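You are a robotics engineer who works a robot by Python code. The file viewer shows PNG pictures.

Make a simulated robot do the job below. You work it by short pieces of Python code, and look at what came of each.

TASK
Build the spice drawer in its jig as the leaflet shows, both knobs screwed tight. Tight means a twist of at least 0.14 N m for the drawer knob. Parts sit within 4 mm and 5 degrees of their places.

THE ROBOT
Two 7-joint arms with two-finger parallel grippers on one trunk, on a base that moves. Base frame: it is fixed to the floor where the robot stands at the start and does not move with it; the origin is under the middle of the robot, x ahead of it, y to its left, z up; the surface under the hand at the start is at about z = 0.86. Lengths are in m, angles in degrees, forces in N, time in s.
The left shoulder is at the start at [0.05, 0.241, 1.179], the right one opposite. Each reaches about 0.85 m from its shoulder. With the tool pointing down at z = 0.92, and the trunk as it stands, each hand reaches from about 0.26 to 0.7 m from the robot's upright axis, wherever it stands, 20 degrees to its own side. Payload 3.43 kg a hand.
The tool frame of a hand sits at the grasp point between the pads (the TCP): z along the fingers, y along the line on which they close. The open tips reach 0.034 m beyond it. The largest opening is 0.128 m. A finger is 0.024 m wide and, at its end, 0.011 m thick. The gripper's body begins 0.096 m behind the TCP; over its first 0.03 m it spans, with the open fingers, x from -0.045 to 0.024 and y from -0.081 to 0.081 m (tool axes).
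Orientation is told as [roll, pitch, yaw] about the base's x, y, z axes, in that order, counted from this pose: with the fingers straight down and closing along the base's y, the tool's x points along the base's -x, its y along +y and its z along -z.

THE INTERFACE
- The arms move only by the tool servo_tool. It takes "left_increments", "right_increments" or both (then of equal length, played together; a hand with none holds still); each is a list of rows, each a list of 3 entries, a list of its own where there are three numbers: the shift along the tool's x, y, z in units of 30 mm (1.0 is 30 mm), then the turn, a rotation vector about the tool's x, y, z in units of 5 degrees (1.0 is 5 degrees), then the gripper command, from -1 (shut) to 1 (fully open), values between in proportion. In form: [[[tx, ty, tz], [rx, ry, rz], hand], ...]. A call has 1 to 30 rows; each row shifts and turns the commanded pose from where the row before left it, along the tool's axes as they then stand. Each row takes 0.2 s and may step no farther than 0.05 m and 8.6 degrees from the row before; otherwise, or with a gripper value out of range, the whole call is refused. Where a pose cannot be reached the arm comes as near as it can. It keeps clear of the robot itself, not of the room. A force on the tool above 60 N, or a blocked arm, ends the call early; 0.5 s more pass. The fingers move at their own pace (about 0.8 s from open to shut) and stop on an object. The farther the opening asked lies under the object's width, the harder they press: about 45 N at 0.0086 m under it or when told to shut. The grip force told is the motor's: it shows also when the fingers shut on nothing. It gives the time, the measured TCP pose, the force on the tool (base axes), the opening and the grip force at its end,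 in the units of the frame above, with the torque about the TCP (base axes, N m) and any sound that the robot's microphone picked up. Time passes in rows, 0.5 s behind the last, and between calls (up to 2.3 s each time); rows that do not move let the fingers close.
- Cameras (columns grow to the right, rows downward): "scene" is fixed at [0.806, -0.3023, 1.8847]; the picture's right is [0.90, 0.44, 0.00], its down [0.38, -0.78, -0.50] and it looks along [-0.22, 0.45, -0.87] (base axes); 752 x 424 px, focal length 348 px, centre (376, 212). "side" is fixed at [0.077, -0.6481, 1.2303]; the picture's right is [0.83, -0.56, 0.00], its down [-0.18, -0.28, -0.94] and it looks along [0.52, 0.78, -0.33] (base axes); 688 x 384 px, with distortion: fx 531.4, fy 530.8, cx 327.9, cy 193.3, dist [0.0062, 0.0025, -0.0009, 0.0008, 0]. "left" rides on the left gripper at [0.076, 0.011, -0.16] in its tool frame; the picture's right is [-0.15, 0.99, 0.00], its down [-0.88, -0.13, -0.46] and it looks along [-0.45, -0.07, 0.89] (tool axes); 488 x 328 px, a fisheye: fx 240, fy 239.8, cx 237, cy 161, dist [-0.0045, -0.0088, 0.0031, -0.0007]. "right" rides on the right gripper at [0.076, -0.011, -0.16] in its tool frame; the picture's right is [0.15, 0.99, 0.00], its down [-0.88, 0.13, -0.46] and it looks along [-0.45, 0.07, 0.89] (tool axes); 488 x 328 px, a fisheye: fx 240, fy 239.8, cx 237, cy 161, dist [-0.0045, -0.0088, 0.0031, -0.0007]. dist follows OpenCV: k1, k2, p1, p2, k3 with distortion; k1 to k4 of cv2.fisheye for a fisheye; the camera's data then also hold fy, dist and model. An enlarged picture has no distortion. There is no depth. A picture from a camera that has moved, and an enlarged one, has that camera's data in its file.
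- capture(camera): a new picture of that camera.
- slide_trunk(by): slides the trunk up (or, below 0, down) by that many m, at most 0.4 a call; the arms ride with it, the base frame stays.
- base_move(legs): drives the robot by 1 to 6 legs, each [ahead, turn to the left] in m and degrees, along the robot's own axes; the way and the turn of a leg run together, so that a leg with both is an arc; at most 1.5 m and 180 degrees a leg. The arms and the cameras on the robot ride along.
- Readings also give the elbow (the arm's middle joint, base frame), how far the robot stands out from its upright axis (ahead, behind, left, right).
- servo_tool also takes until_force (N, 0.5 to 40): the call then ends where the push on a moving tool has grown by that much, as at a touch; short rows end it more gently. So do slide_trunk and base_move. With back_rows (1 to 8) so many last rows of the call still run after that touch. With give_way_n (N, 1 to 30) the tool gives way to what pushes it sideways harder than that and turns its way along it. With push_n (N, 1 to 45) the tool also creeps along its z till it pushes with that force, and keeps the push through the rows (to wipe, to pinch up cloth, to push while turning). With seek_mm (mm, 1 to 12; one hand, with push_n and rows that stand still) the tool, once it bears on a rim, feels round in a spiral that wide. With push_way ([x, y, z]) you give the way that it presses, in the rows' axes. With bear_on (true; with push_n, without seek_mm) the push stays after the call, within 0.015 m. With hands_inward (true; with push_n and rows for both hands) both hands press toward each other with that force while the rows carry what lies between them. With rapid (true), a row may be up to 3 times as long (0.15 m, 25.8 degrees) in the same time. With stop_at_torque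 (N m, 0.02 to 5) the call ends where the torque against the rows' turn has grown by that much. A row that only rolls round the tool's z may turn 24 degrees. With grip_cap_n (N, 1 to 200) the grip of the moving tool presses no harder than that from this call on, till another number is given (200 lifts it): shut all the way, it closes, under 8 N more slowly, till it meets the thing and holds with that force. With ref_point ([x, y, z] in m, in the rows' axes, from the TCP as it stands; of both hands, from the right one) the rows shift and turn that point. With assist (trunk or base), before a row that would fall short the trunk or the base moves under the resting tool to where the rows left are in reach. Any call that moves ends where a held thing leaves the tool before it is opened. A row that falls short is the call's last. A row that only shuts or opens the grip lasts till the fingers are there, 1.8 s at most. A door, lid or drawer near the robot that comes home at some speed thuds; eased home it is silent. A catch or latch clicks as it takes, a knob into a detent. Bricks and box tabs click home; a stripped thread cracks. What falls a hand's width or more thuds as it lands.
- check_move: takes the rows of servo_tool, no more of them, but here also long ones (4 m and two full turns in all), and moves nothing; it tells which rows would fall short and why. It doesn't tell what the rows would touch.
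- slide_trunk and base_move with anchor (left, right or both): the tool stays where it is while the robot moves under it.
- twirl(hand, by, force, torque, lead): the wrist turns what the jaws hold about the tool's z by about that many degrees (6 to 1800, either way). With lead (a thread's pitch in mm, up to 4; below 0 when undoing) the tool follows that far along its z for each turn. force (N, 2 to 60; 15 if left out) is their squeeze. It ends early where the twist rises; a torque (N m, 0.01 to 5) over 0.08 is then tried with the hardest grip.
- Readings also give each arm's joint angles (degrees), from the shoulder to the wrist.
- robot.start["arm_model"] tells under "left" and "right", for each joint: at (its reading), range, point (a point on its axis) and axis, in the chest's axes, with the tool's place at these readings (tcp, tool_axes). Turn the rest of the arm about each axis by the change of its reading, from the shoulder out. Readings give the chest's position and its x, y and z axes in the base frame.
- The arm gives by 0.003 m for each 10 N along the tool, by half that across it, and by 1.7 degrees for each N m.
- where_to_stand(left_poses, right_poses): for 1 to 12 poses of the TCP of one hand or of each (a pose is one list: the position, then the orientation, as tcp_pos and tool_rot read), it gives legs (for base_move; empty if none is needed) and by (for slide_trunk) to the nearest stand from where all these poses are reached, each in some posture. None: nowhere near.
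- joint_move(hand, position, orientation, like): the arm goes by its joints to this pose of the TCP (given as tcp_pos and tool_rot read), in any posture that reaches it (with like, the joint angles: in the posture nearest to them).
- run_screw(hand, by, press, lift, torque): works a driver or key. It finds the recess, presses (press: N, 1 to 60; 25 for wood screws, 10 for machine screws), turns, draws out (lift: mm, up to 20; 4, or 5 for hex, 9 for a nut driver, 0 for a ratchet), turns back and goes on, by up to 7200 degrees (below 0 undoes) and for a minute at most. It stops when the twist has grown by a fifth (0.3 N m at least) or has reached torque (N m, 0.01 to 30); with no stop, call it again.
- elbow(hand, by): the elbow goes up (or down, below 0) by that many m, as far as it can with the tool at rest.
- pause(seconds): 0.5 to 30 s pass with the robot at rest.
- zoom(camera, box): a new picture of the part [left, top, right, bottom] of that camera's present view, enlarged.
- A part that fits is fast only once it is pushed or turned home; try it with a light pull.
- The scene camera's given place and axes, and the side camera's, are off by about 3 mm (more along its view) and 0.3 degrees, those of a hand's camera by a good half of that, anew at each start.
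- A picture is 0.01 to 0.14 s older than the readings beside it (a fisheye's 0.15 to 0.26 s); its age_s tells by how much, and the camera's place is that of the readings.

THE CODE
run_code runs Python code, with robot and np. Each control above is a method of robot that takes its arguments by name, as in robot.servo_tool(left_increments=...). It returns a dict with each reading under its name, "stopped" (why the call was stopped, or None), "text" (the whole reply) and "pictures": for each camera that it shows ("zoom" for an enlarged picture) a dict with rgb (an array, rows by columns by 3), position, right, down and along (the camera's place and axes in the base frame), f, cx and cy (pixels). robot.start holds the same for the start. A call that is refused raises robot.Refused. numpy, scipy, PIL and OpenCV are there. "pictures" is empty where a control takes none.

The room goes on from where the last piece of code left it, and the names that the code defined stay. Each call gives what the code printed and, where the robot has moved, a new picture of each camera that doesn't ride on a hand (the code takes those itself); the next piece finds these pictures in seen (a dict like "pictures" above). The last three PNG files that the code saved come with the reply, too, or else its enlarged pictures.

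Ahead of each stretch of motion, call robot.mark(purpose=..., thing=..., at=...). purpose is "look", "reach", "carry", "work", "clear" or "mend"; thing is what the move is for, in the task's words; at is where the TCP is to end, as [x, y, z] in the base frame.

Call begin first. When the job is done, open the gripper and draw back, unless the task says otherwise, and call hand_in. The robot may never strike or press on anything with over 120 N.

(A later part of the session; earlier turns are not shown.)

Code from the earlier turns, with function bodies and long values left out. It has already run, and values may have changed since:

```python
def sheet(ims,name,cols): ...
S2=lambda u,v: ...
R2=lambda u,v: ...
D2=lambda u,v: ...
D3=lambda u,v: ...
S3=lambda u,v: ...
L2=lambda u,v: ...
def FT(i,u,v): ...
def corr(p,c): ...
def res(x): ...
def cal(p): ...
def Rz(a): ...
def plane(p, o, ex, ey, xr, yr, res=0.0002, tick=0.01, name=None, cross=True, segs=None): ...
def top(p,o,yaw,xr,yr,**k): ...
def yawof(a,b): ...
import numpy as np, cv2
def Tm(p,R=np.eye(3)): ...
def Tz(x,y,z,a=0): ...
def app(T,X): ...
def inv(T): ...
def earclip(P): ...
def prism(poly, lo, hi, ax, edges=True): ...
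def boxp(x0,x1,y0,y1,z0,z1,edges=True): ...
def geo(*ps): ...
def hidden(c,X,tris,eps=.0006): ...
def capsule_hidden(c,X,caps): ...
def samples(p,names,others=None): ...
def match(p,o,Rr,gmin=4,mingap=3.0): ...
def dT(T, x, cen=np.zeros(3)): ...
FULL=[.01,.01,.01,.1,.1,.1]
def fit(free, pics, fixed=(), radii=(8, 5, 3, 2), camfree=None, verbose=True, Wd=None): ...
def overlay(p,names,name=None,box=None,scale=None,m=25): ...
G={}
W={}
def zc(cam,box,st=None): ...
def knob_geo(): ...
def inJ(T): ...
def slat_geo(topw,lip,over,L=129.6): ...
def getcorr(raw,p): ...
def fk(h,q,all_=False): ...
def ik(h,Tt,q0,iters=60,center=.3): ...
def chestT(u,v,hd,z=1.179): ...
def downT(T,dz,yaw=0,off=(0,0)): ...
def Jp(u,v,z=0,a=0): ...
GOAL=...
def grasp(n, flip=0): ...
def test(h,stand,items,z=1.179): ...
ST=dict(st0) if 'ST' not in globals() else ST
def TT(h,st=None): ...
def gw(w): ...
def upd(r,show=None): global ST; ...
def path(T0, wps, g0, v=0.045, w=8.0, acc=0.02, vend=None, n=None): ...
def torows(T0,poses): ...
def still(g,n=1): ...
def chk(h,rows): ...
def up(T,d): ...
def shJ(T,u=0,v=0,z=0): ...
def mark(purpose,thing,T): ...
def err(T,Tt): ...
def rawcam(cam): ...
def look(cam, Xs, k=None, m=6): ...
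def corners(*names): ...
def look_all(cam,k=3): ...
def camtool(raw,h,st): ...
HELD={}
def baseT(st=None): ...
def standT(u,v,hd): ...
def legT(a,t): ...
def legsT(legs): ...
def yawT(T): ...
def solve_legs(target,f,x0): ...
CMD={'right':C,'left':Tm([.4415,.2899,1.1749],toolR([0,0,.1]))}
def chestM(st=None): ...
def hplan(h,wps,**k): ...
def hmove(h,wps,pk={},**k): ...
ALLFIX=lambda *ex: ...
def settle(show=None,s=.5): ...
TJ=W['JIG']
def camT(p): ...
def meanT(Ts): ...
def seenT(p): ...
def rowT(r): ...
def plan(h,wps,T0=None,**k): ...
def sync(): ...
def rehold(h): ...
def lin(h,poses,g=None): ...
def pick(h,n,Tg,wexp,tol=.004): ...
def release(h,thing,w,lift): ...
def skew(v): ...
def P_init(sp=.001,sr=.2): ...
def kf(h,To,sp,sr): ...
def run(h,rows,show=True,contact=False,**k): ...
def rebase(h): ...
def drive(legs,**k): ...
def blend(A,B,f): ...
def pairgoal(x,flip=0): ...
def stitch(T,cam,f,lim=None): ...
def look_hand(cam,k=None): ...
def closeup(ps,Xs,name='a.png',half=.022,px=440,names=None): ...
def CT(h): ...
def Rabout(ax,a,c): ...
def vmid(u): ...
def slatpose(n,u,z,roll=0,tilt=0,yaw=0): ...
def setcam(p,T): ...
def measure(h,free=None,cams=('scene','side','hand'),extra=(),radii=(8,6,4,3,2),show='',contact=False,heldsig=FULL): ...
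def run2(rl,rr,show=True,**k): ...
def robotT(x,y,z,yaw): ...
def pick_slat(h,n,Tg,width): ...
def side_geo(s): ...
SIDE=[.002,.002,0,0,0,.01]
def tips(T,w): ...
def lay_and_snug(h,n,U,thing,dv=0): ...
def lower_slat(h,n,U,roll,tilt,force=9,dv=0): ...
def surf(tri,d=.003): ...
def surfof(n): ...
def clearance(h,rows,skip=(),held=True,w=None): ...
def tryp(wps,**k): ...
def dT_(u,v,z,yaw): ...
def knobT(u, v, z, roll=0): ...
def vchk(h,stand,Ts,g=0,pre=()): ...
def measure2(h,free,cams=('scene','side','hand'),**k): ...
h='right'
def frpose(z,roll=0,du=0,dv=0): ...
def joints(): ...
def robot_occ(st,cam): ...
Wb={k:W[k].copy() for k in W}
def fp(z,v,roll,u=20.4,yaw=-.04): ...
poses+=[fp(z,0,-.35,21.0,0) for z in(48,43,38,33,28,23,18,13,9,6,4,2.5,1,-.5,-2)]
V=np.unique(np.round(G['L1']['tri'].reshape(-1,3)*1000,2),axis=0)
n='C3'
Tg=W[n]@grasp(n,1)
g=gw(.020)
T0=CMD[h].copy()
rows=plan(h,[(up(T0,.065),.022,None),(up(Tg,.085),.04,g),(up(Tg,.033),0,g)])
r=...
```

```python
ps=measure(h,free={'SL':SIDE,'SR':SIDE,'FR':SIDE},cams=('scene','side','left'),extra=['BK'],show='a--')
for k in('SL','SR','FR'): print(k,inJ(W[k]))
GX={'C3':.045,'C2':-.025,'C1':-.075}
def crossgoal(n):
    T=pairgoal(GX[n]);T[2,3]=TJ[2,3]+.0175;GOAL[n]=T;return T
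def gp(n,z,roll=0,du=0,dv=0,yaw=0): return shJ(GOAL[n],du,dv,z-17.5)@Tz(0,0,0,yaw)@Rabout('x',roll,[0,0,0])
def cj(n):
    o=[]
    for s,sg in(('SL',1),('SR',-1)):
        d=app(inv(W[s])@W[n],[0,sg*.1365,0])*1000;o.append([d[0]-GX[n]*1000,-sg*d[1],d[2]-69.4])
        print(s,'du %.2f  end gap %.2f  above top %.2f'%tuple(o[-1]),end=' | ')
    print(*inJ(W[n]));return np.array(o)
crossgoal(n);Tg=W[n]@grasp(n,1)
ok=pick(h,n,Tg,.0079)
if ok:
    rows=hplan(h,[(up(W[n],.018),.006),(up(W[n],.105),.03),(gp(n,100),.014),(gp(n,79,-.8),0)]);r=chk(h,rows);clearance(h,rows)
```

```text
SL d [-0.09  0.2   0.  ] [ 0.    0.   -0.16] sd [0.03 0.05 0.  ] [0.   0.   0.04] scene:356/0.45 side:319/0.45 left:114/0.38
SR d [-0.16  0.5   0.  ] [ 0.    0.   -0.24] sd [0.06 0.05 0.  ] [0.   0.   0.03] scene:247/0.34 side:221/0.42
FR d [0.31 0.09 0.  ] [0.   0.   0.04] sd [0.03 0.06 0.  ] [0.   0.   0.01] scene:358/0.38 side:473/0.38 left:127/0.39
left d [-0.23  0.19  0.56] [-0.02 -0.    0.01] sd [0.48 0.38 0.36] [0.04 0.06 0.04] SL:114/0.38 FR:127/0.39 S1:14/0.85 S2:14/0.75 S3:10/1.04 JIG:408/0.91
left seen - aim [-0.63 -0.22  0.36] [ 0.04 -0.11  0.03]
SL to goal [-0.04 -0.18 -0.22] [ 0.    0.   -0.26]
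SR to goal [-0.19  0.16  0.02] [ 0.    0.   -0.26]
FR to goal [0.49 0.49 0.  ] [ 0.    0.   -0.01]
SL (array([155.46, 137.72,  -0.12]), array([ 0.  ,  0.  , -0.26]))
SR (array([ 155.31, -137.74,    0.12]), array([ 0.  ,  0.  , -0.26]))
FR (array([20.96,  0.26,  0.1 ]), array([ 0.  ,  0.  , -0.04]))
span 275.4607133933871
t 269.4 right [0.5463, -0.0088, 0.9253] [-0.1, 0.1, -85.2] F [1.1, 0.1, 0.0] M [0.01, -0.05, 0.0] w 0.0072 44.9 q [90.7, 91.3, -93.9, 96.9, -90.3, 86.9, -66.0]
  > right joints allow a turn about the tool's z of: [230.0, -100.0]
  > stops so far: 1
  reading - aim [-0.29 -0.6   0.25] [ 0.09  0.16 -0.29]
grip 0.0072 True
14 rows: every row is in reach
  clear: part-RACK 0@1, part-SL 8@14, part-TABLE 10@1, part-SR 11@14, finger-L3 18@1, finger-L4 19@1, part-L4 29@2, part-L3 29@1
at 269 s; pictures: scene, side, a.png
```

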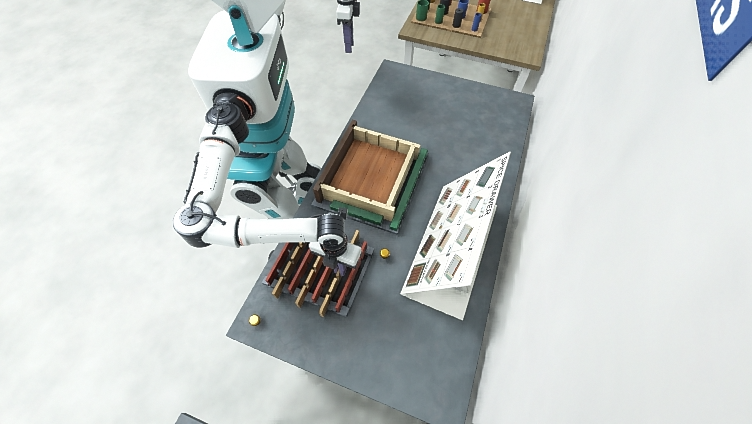

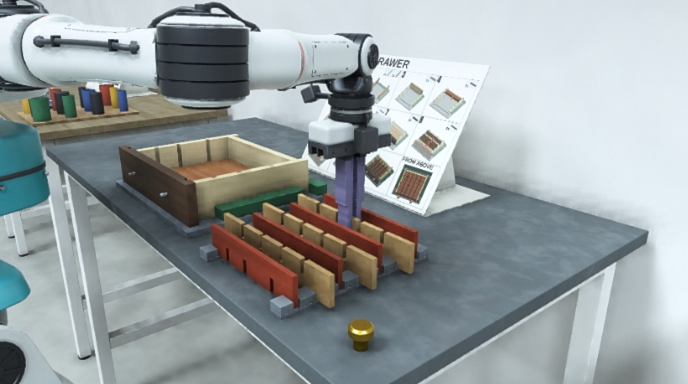

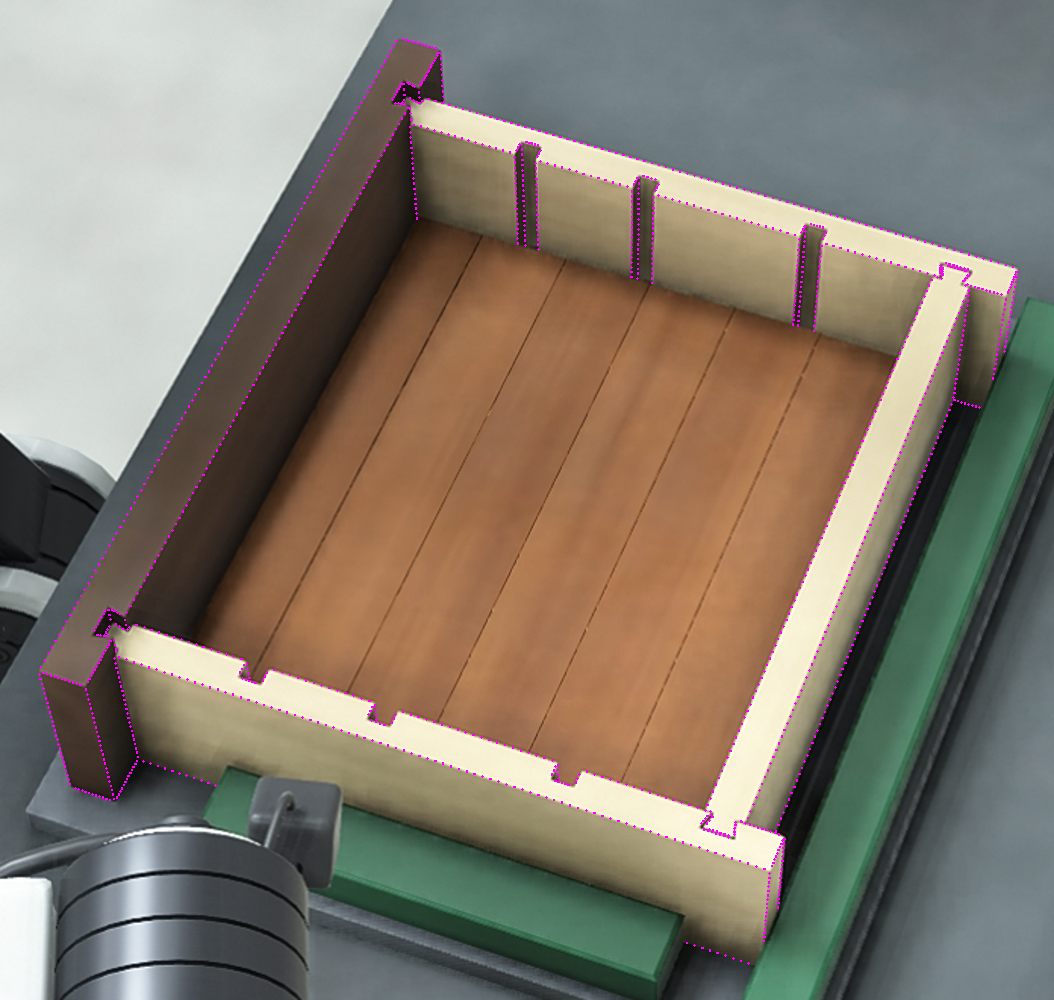

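```python
mark('carry','first cross divider',GOAL[n]@inv(HELD[h][1]))
r=run(h,rows);sync()
ps=measure(h,free={'SL':SIDE,'SR':SIDE},extra=['SL','SR'],show='abc');crossgoal(n);cj(n)
```

```text
t 272.6 right [0.517, 0.3619, 1.0098] [0.0, -0.7, -84.8] F [0.8, 0.3, -1.0] M [0.0, -0.01, 0.03] w 0.0072 45.4 q [96.4, 39.5, -86.8, 94.8, -84.6, 97.4, -16.3]
  > right joints allow a turn about the tool's z of: [190.0, -150.0]
  > stops so far: 1
  reading - aim [-1.84  0.18 -0.46] [ 0.1  -0.01  0.15]
C3 d [-0.57 -0.17 -0.01] [-0.21 -0.04  0.11] sd [0.05 0.05 0.04] [0.02 0.08 0.02] scene:139/0.25 side:333/0.49 right:168/0.58
SL d [0.   0.14 0.  ] [ 0.    0.   -0.01] sd [0.03 0.04 0.  ] [0.   0.   0.02] scene:86/0.44 side:266/0.45 right:319/0.77
SR d [-0.01 -0.03  0.  ] [ 0.    0.   -0.02] sd [0.05 0.05 0.  ] [0.   0.   0.03] scene:225/0.39 side:224/0.67 right:59/0.34
right d [0.25 0.04 0.08] [-0.04  0.04  0.01] sd [0.12 0.11 0.06] [0.02 0.02 0.02] C3:168/0.58 SL:319/0.77 SR:59/0.34 BK:149/0.78 FR:164/0.43 S1:3/1.45 S2:14/0.86 S3:69/0.56 S4:5/1.69 S5:50/0.2
right seen - aim [-0.76  0.28 -1.26] [0.34 0.05 0.19]
C3 to goal [-1.43  0.44 60.29] [-0.7  -0.01  0.31]
SL to goal [-0.02 -0.04 -0.22] [ 0.    0.   -0.27]
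SR to goal [-0.21  0.13  0.02] [ 0.    0.   -0.27]
span 275.62812025167733
SL du -2.17  end gap 0.94  above top 6.85 | SR du -0.69  end gap 1.72  above top 9.94 | [198.96   0.23  77.79] [-0.7  -0.01  0.28]
at 273 s; pictures: scene, side, a.png, b.png, c.png
```

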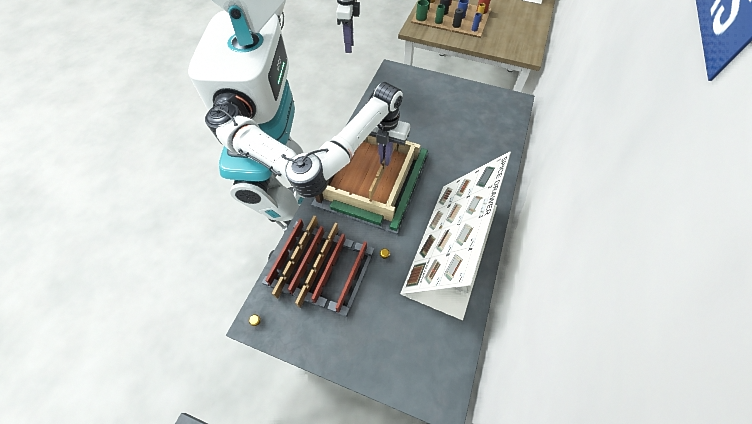

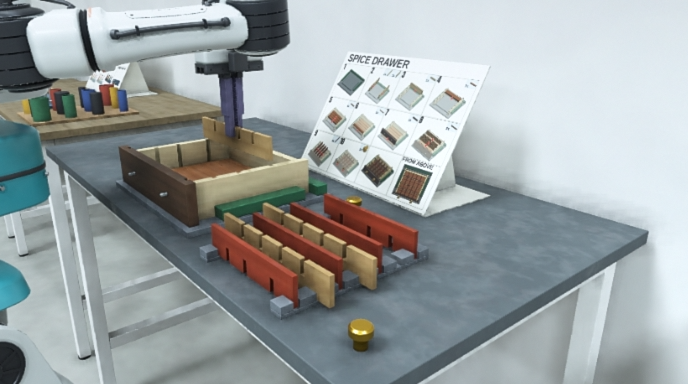

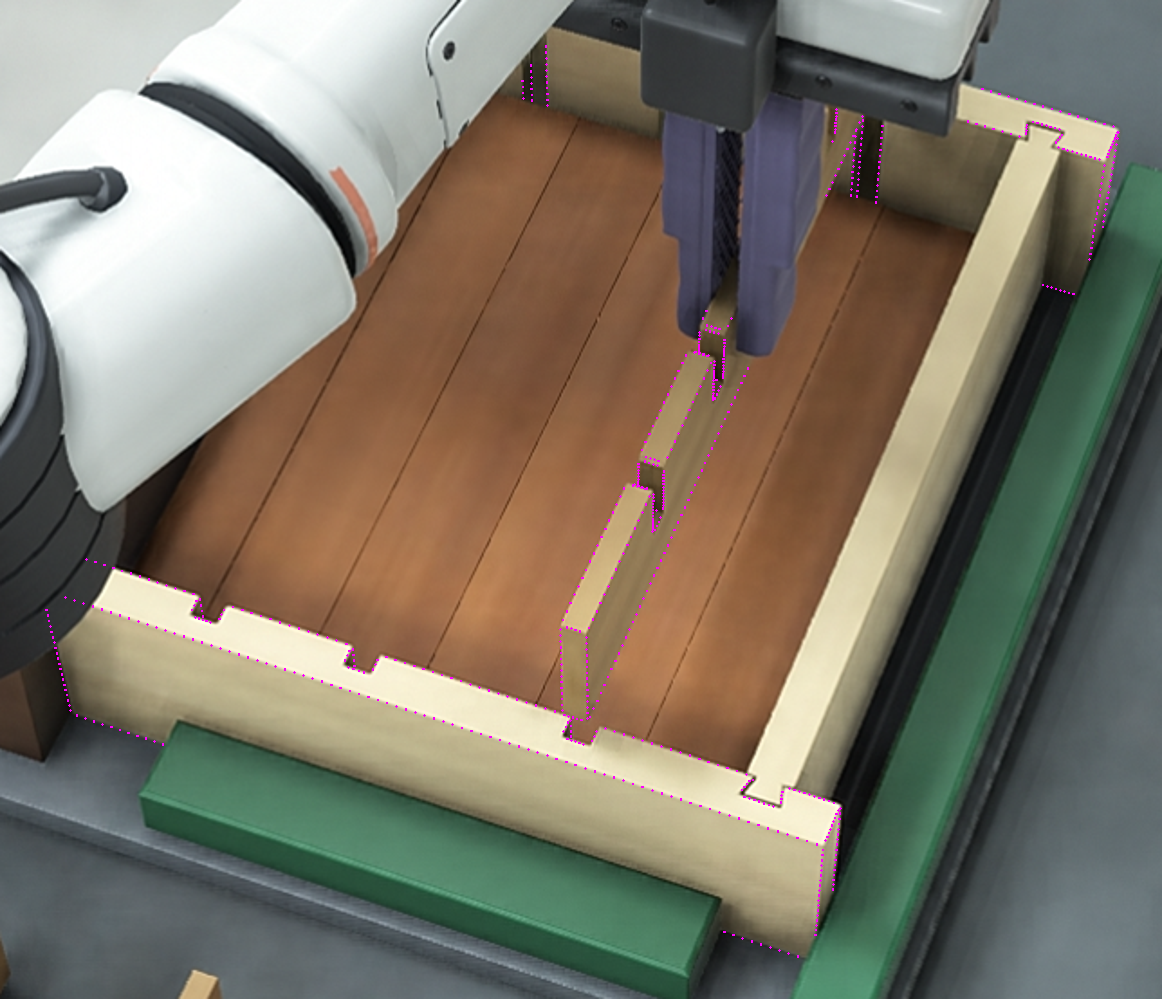

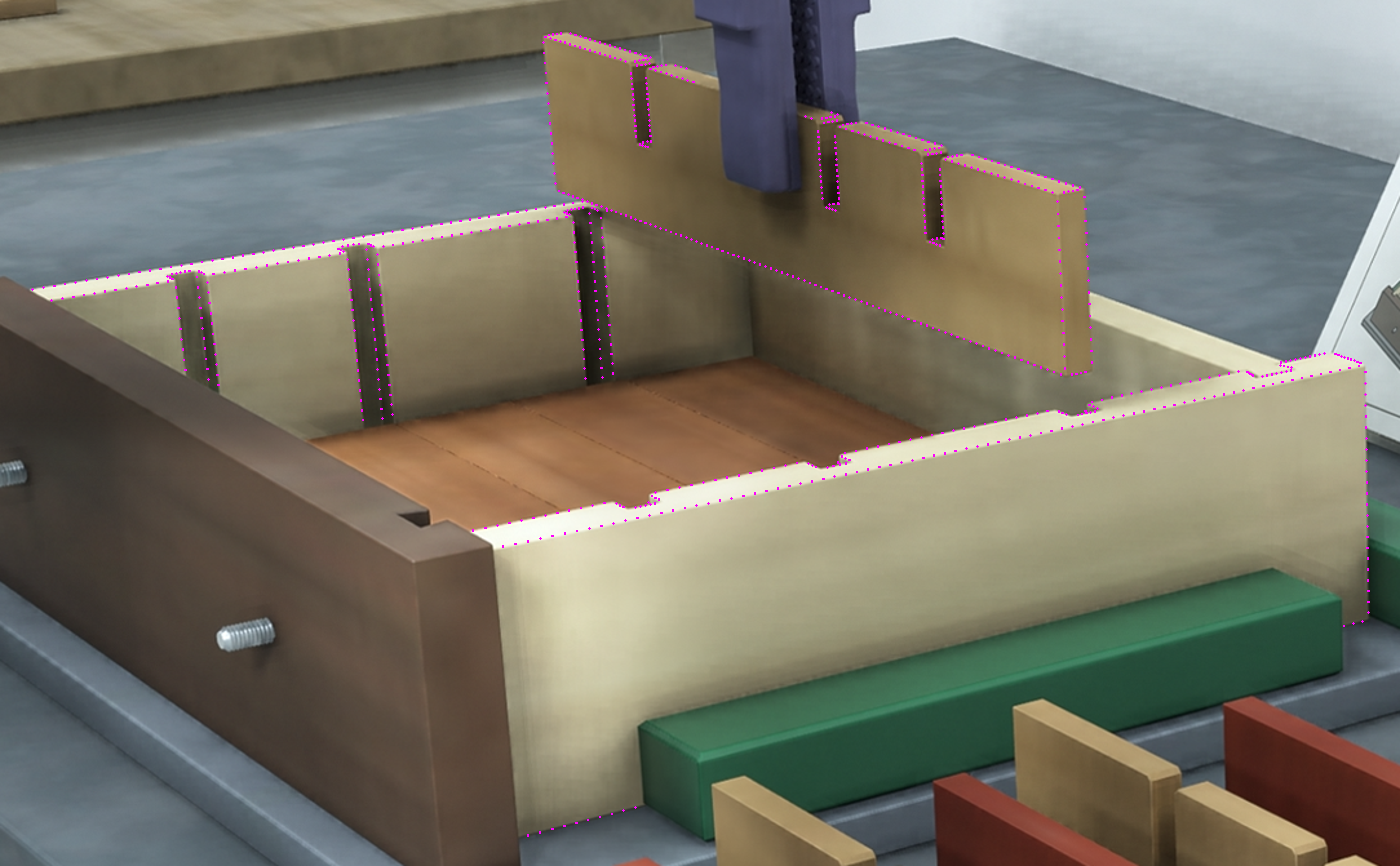

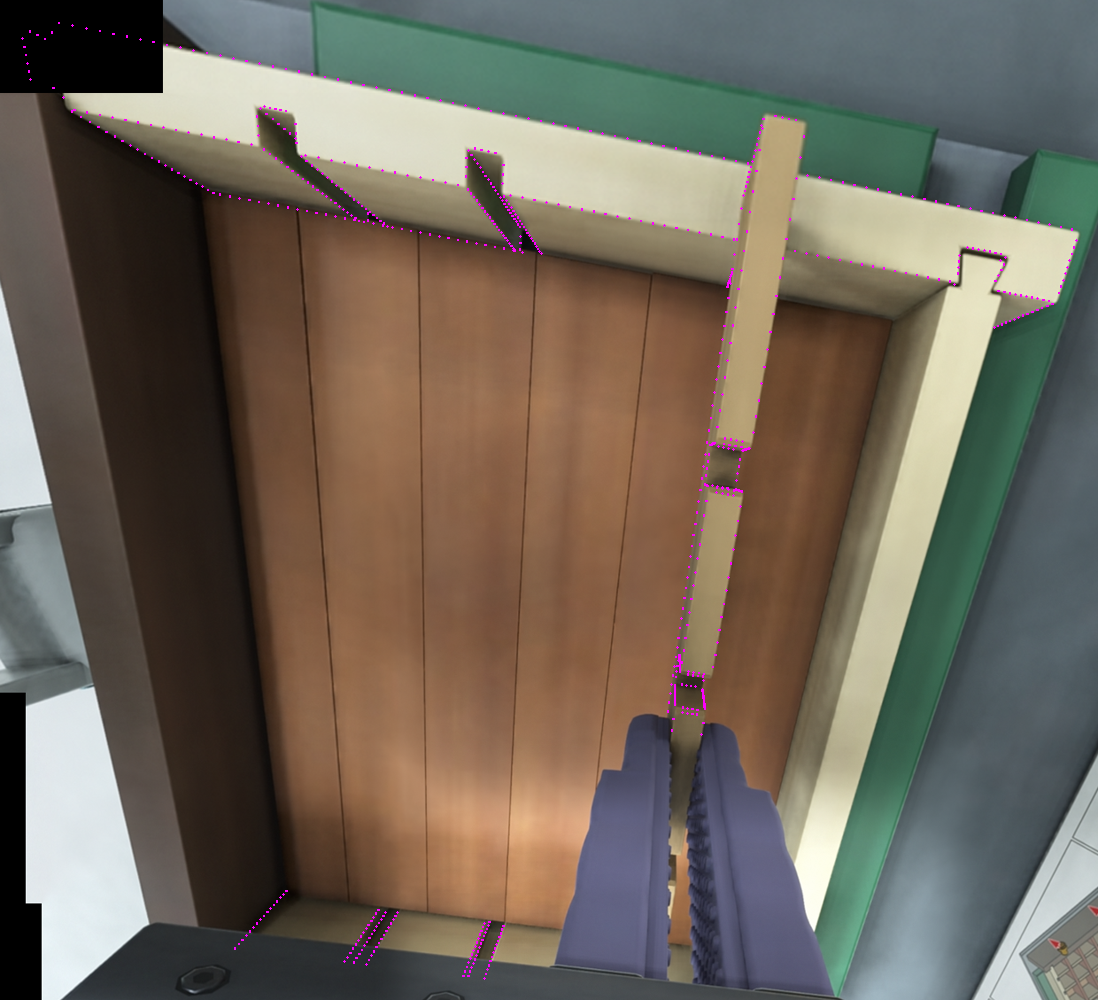

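```python
def nudge(n,Tt,cams=('scene','side','hand'),extra=('SL','SR'),show='----',contact=False):
    r=run(h,lin(h,[blend(W[n],Tt,.6),Tt]),contact=contact)
    return measure(h,cams=cams,extra=list(extra),show=show,contact=contact)
ps=nudge(n,gp(n,72.4,-.7,du=.2));cj(n)
closeup([ps[0],ps[1],ps[2]],[app(W[s],[GX[n],0,.0694]) for s in('SL','SR')],half=.02,px=400,names=[n,'SL','SR'])
```

```text
t 273.9 right [0.5202, 0.3626, 1.0036] [-0.1, -0.5, -85.2] F [0.1, -0.4, -1.1] M [-0.02, 0.02, -0.01] w 0.0072 44.7 q [95.8, 39.5, -87.1, 94.3, -85.2, 96.8, -16.3]
  > right joints allow a turn about the tool's z of: [190.0, -150.0]
  > stops so far: 1
  reading - aim [ 0.    0.93 -0.91] [0.29 0.08 0.04]
C3 d [ 0.78 -0.47  0.76] [-0.27 -0.05 -0.17] sd [0.05 0.04 0.03] [0.02 0.08 0.02] scene:104/0.27 side:358/0.46 right:170/0.58
right d [0.07 0.15 0.1 ] [-0.04  0.01  0.  ] sd [0.12 0.09 0.06] [0.02 0.02 0.02] C3:170/0.58 SR:42/0.63 SL:312/0.81 BK:140/0.72 FR:155/0.47 S1:4/1.55 S2:15/0.83 S3:66/0.60 S4:6/1.93 S5:47/0.2
right seen - aim [ 0.51  0.48 -1.44] [ 0.3   0.03 -0.02]
C3 to goal [ 1.42  0.28 54.28] [-0.7  -0.02 -0.19]
SL du 1.87  end gap 1.04  above top 0.82 | SR du 0.97  end gap 1.61  above top 3.93 | [201.8    0.11  71.78] [-0.7  -0.02 -0.22]
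at 274 s; pictures: scene, side, a.png
```

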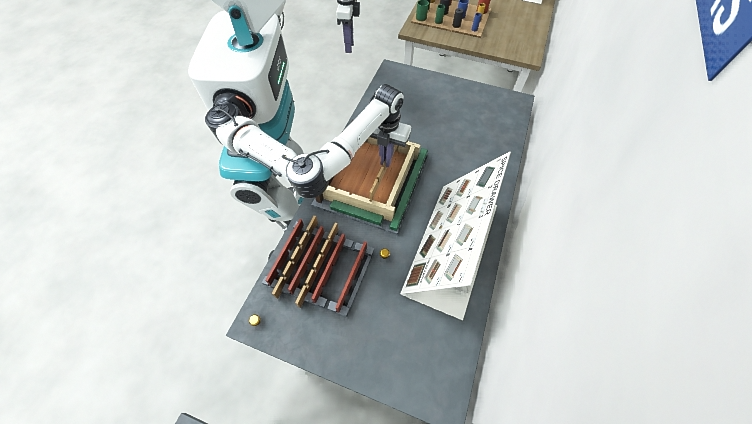

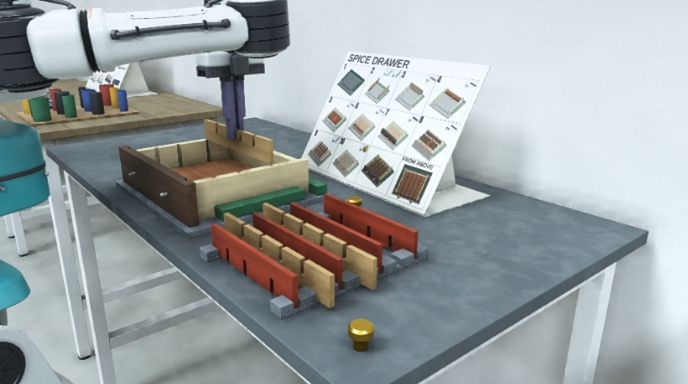

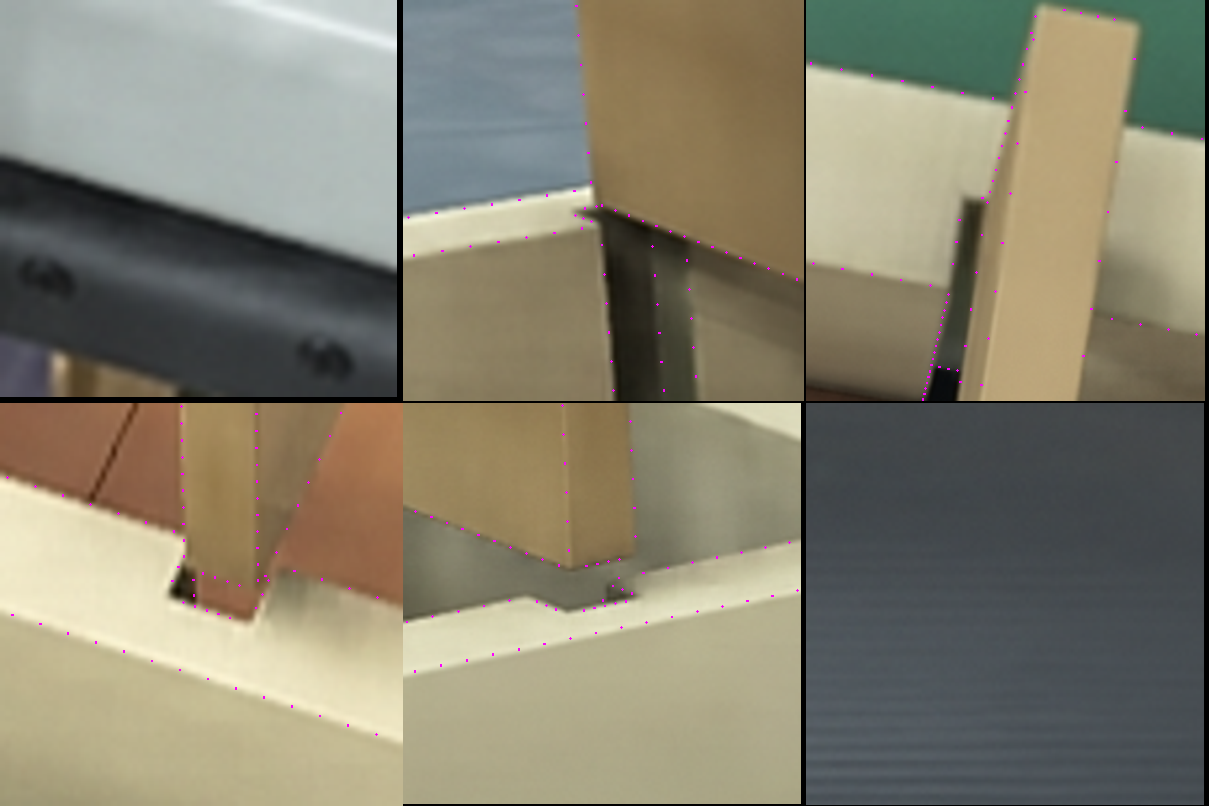

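```python
poses=[gp(n,70.6,-.4,du=1.1,yaw=-.15),gp(n,69.6,-.15,du=.6,yaw=-.1),gp(n,69.0,0,du=.1,yaw=-.05),gp(n,68.6,0,du=-.3),gp(n,68.2,0,du=-.6),gp(n,67.6,0,du=-.6)]
r=run(h,lin(h,poses),contact=True,until_force=7)
ps=measure(h,extra=['SL','SR'],show='---',contact=True);cj(n);print(ST['right_mean force'],ST['right_ft_torque'])
closeup([ps[0],ps[1],ps[2]],[app(W[s],[GX[n],0,.0694]) for s in('SL','SR')],half=.02,px=400,names=[n,'SL','SR'])
```

```text
t 276.0 right [0.5194, 0.3614, 1.0004] [-0.1, 0.0, -85.1] F [2.1, 0.2, 0.3] M [-0.01, -0.1, 0.03] w 0.0072 44.8 q [95.4, 40.2, -87.0, 95.1, -85.3, 96.2, -16.1]
  > right joints allow a turn about the tool's z of: [190.0, -150.0]
  > stops so far: 1
  reading - aim [1.04 0.73 0.4 ] [ 0.07  0.05 -0.05]
C3 d [-0.37 -0.82  1.14] [-0.25 -0.04 -0.01] sd [0.05 0.04 0.03] [0.02 0.08 0.02] scene:127/0.25 side:371/0.44 right:166/0.64
right d [0.02 0.12 0.08] [-0.03  0.01 -0.  ] sd [0.11 0.09 0.06] [0.02 0.02 0.02] C3:166/0.64 SR:38/0.46 SL:321/0.81 BK:141/0.67 FR:152/0.43 S1:3/1.56 S2:16/0.92 S3:66/0.64 S4:12/2.00 S5:44/0.
right seen - aim [0.54 0.43 0.23] [ 0.04  0.01 -0.15]
C3 to goal [-0.51 -0.29 51.53] [-0.25 -0.02 -0.16]
SL du -0.13  end gap 1.60  above top -0.84 | SR du -0.90  end gap 1.03  above top 0.09 | [199.87  -0.45  69.03] [-0.25 -0.02 -0.2 ]
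[1.51, 0.64, 0.29] [0.02, -0.09, 0.04]
at 277 s; pictures: scene, side, a.png
```

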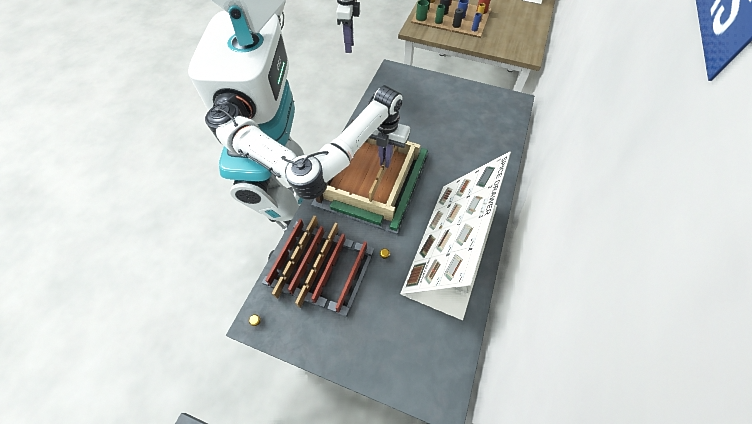

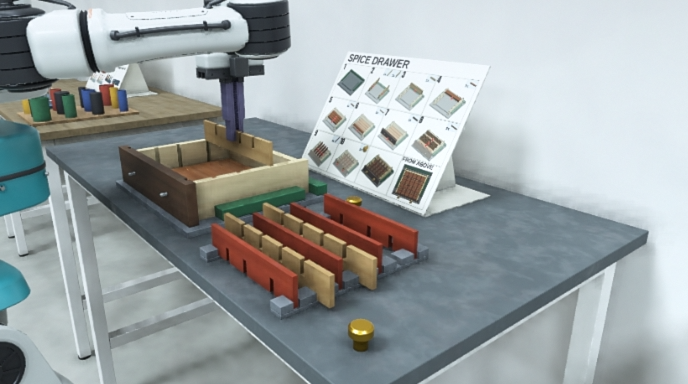

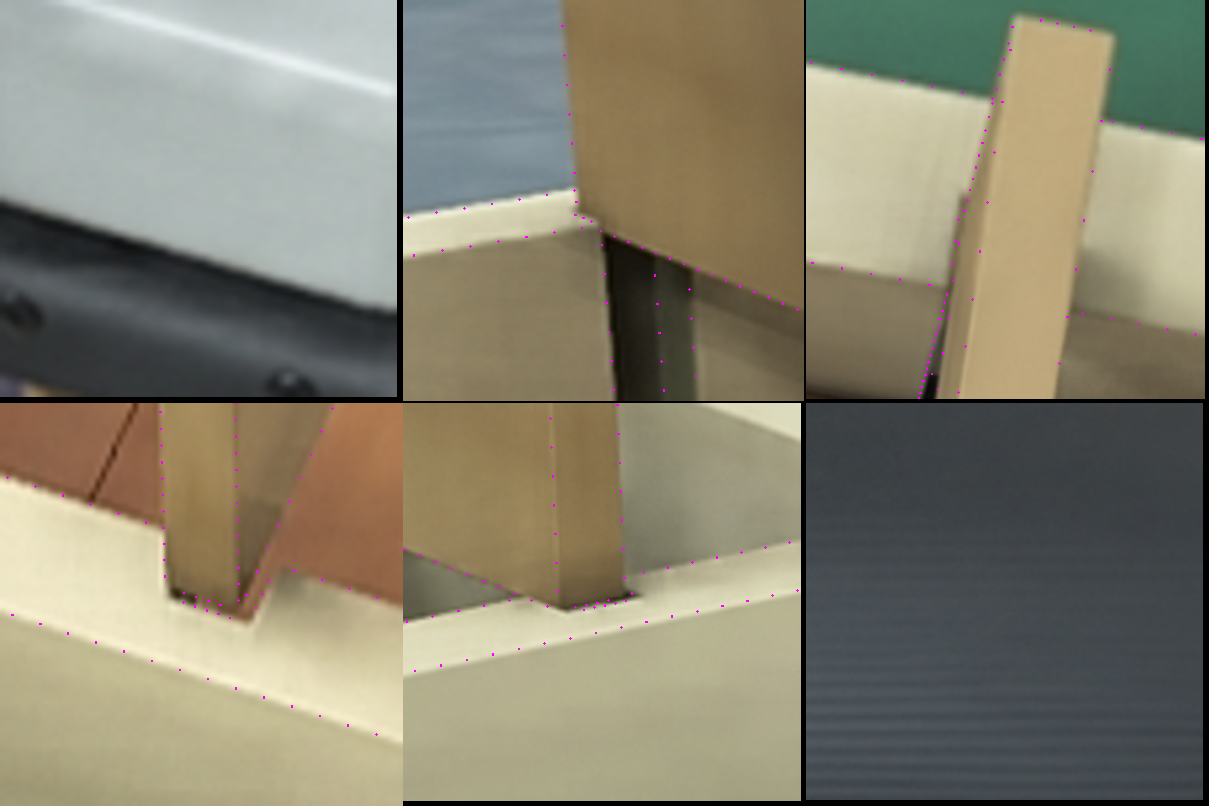

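```python
poses=[gp(n,68.9,-.25,du=-.2,dv=-.2,yaw=0),gp(n,68.7,-.25,du=.15,dv=-.1,yaw=.1),gp(n,68.3,-.25,du=.4,yaw=.18),gp(n,67.7,-.25,du=.55,yaw=.2),gp(n,66.5,-.25,du=.55,yaw=.2),gp(n,64.5,-.25,du=.45,yaw=.15)]
poses+=[gp(n,z,-.2,du=.35,yaw=.1) for z in(61,56,51,46,41,36,31,26,22,20,18.5,17,15.5,14)]
r=run(h,lin(h,poses),contact=True,until_force=5);print(inJ(W[n]))
ps=measure(h,extra=['SL','SR'],show='a-b',contact=True);cj(n);print(ST['right_mean force'],ST['right_ft_torque'])
```

```text
t 281.0 right [0.5204, 0.3624, 0.949] [-0.2, 0.1, -84.9] F [-0.9, 0.1, 0.0] M [0.17, 0.03, -0.1] w 0.0072 45.1 q [90.2, 40.5, -89.1, 95.8, -89.6, 91.0, -16.5]
STOPPED stopped in row 20 (right hand): the force on the tool changed by as much as was asked; the commanded pose now lies on the row's line, as far along as the tool got
  > right joints allow a turn about the tool's z of: [190.0, -150.0]
  > stops so far: 1
  > stopped in row 20 (right hand): the force on the tool changed by as much as was asked; the commanded pose now lies on the row's line, as far along as the tool got
  reading - aim [1.24 1.4  0.  ] [ 0.12  0.13 -0.11]
(array([200.73,  -0.17,  18.02]), array([-0.2 ,  0.  ,  0.06]))
C3 d [-0.44 -0.52 -0.44] [-0.02 -0.    0.06] sd [0.06 0.05 0.04] [0.03 0.09 0.02] scene:89/0.32 side:231/0.43 right:146/0.50
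right d [-0.02  0.09  0.02] [-0.02 -0.   -0.01] sd [0.11 0.09 0.05] [0.03 0.02 0.02] C3:146/0.50 SL:253/1.11 BK:138/0.77 FR:11/0.13 S2:2/0.36 S3:67/0.86 S5:2/0.43 S6:79/1.01 JIG:123/0.58
right seen - aim [0.63 1.07 0.32] [ 0.19  0.03 -0.1 ]
C3 to goal [0.46 0.78 0.43] [-0.05  0.02  0.06]
SL du 0.32  end gap 0.53  above top -51.47 | SR du 0.60  end gap 2.09  above top -51.48 | [200.85   0.61  17.93] [-0.05  0.02  0.02]
[-0.28, -0.46, 0.34] [0.12, 0.02, -0.08]
at 282 s; pictures: scene, side, a.png, b.png
```

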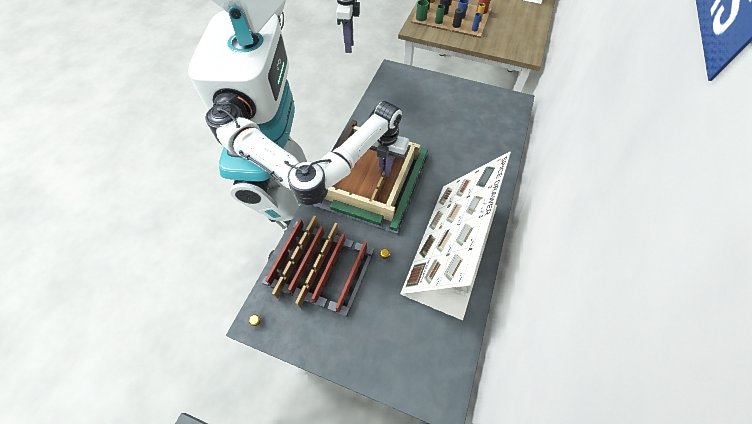

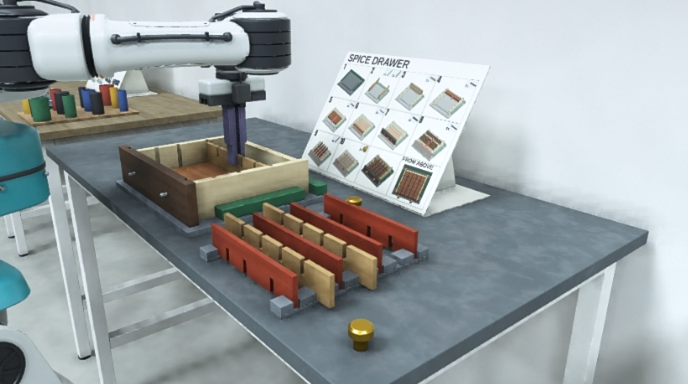

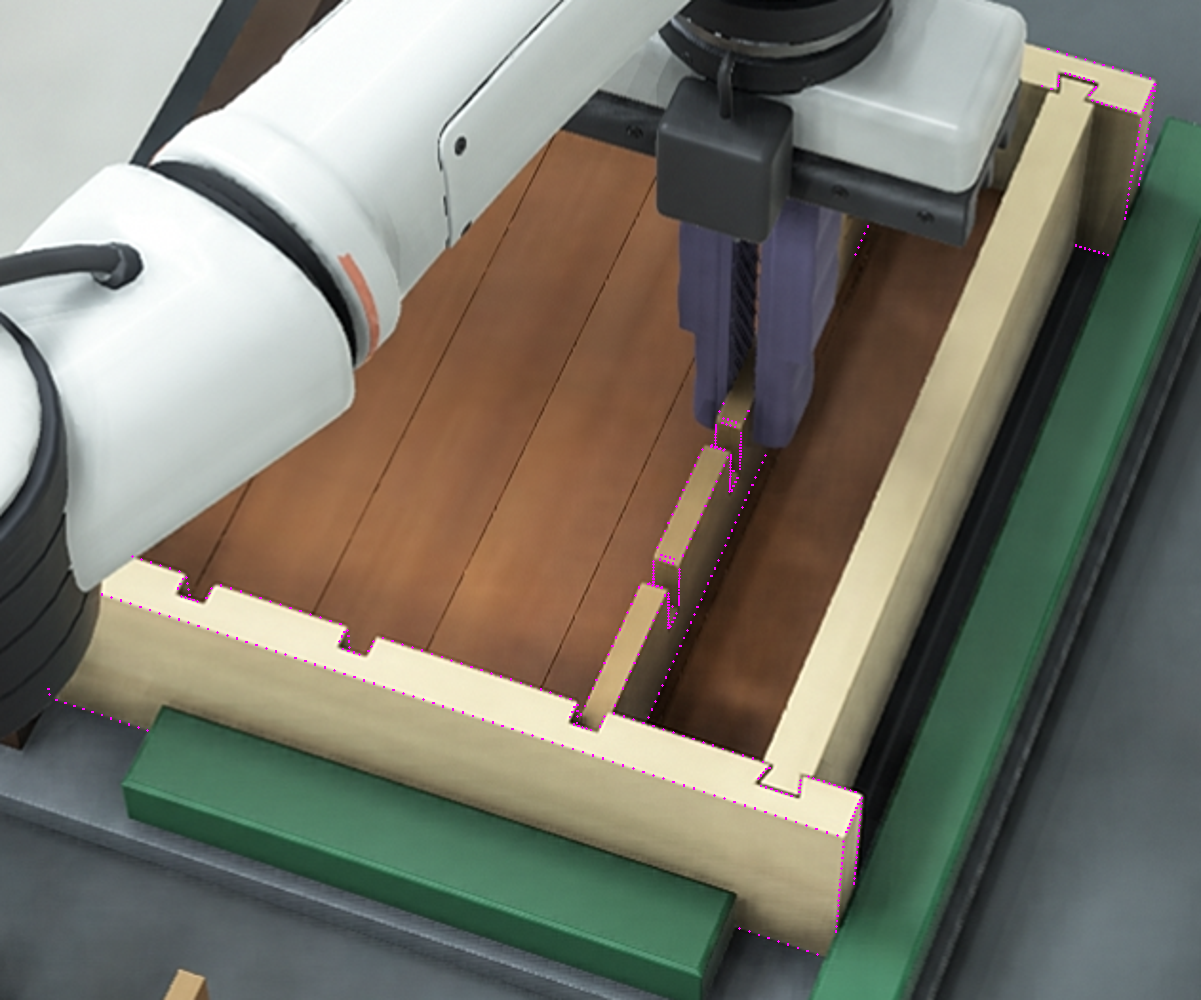

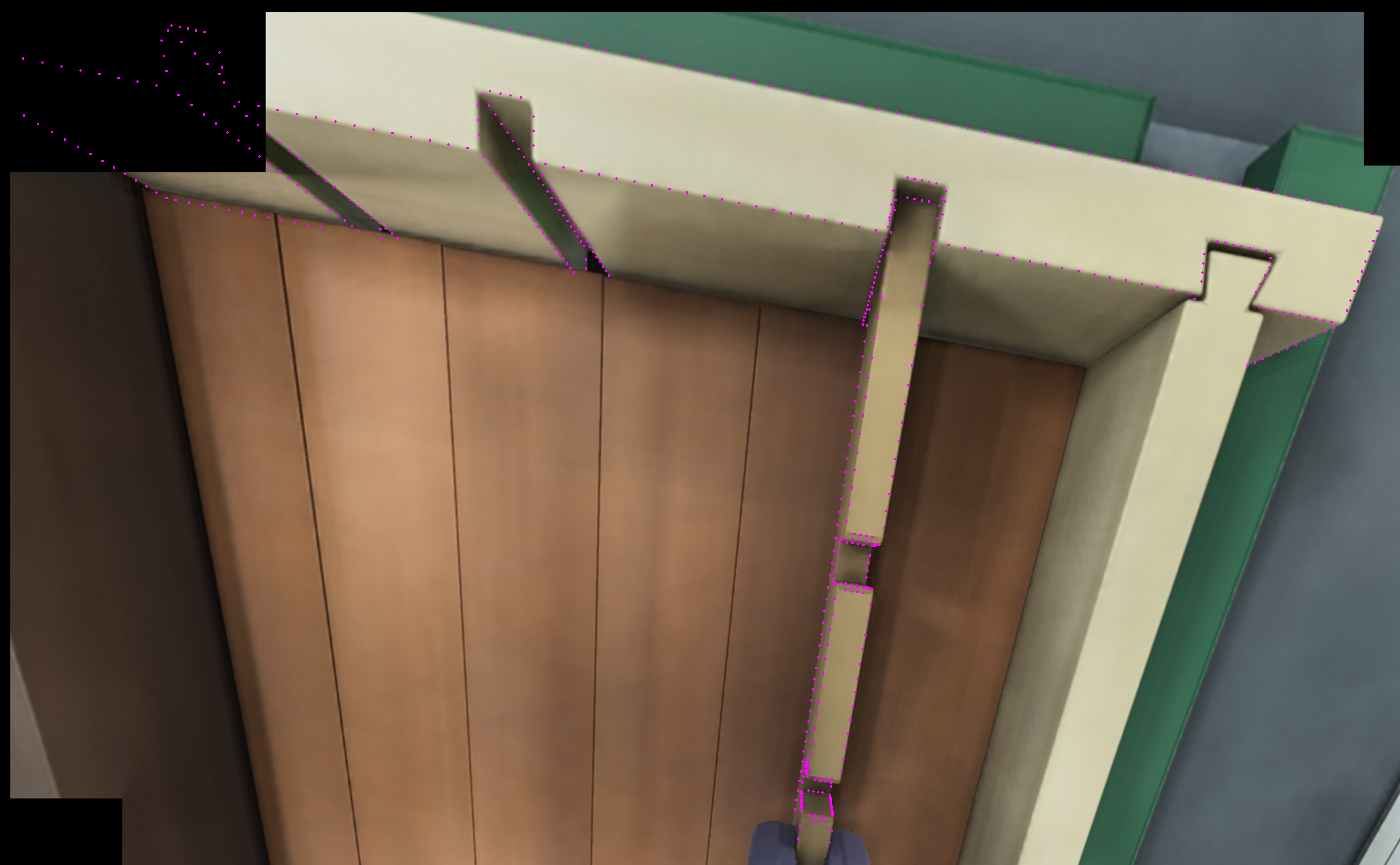

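```python
def fetch(n,thing,prev,GS,lift=.06,hov=.032):
    g=gw(.020);Tg=W[n]@GS
    mark('clear',prev,up(CMD[h],lift));HELD.pop(h,None);r=run(h,still(g),contact=True,show=False)
    T0=CMD[h].copy()
    rows=plan(h,[(up(T0,lift),.02,None),(up(Tg,.085),.04,g),(up(Tg,hov),0,g)]);r=chk(h,rows);b=clearance(h,rows)
    if 'every row' not in r['text']: return False
    mark('reach',thing,Tg);r=run(h,rows)
    if r.get('stopped'): return False
    ps=measure(h,free={n:FULL},show='a-b');print(inJ(W[n]));return True
W['C3']=Jp(200.85,.61,17.7,.02)
n='C2'
if fetch(n,'second cross divider','first cross divider',grasp(n,1)):
    crossgoal(n);Tg=W[n]@grasp(n,1);print(err(CMD[h],Tg))
```

```text
14 rows: every row is in reach
  clear: finger-C3 6@1, finger-C2 13@14, finger-L2 16@14, finger-L3 16@14, finger-BK 25@1, finger-S3 29@1, finger-S1 29@1, finger-S2 30@1
t 285.4 right [0.4731, -0.015, 0.9562] [0.0, -0.1, -84.8] F [-0.2, -1.1, 0.0] M [0.04, -0.02, 0.01] w 0.0197 0.1 q [92.3, 104.0, -88.9, 113.4, -89.3, 93.2, -62.5]
  > right joints allow a turn about the tool's z of: [230.0, -110.0]
  > stops so far: 1
  reading - aim [ 0.32 -0.37 -0.87] [-0.1  -0.    0.12]
C2 d [ 0.05 -0.05  0.02] [ 0.02 -0.07  0.01] sd [0.04 0.03 0.03] [0.02 0.07 0.01] scene:268/0.32 side:337/0.49 right:232/0.42
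right d [-0.01 -0.14 -0.02] [ 0.03 -0.    0.  ] sd [0.09 0.1  0.04] [0.02 0.02 0.01] C2:232/0.42 C1:356/0.44 L1:263/0.39 L2:138/0.49 L3:146/0.25 L4:288/0.28 JIG:61/1.78
right seen - aim [0.41 0.72 0.39] [-0.07 -0.12  0.08]
C2 to goal [  -9.55 -370.44  -23.25] [ 0.02 -0.07 -0.01]
(array([ 120.95, -370.44,   -6.15]), array([ 0.02, -0.07, -0.01]))
span 275.62841590511334
(array([ 0.16,  0.12, 31.78]), array([-0.02,  0.06,  0.01]))
at 286 s; pictures: scene, side, a.png, b.png
```

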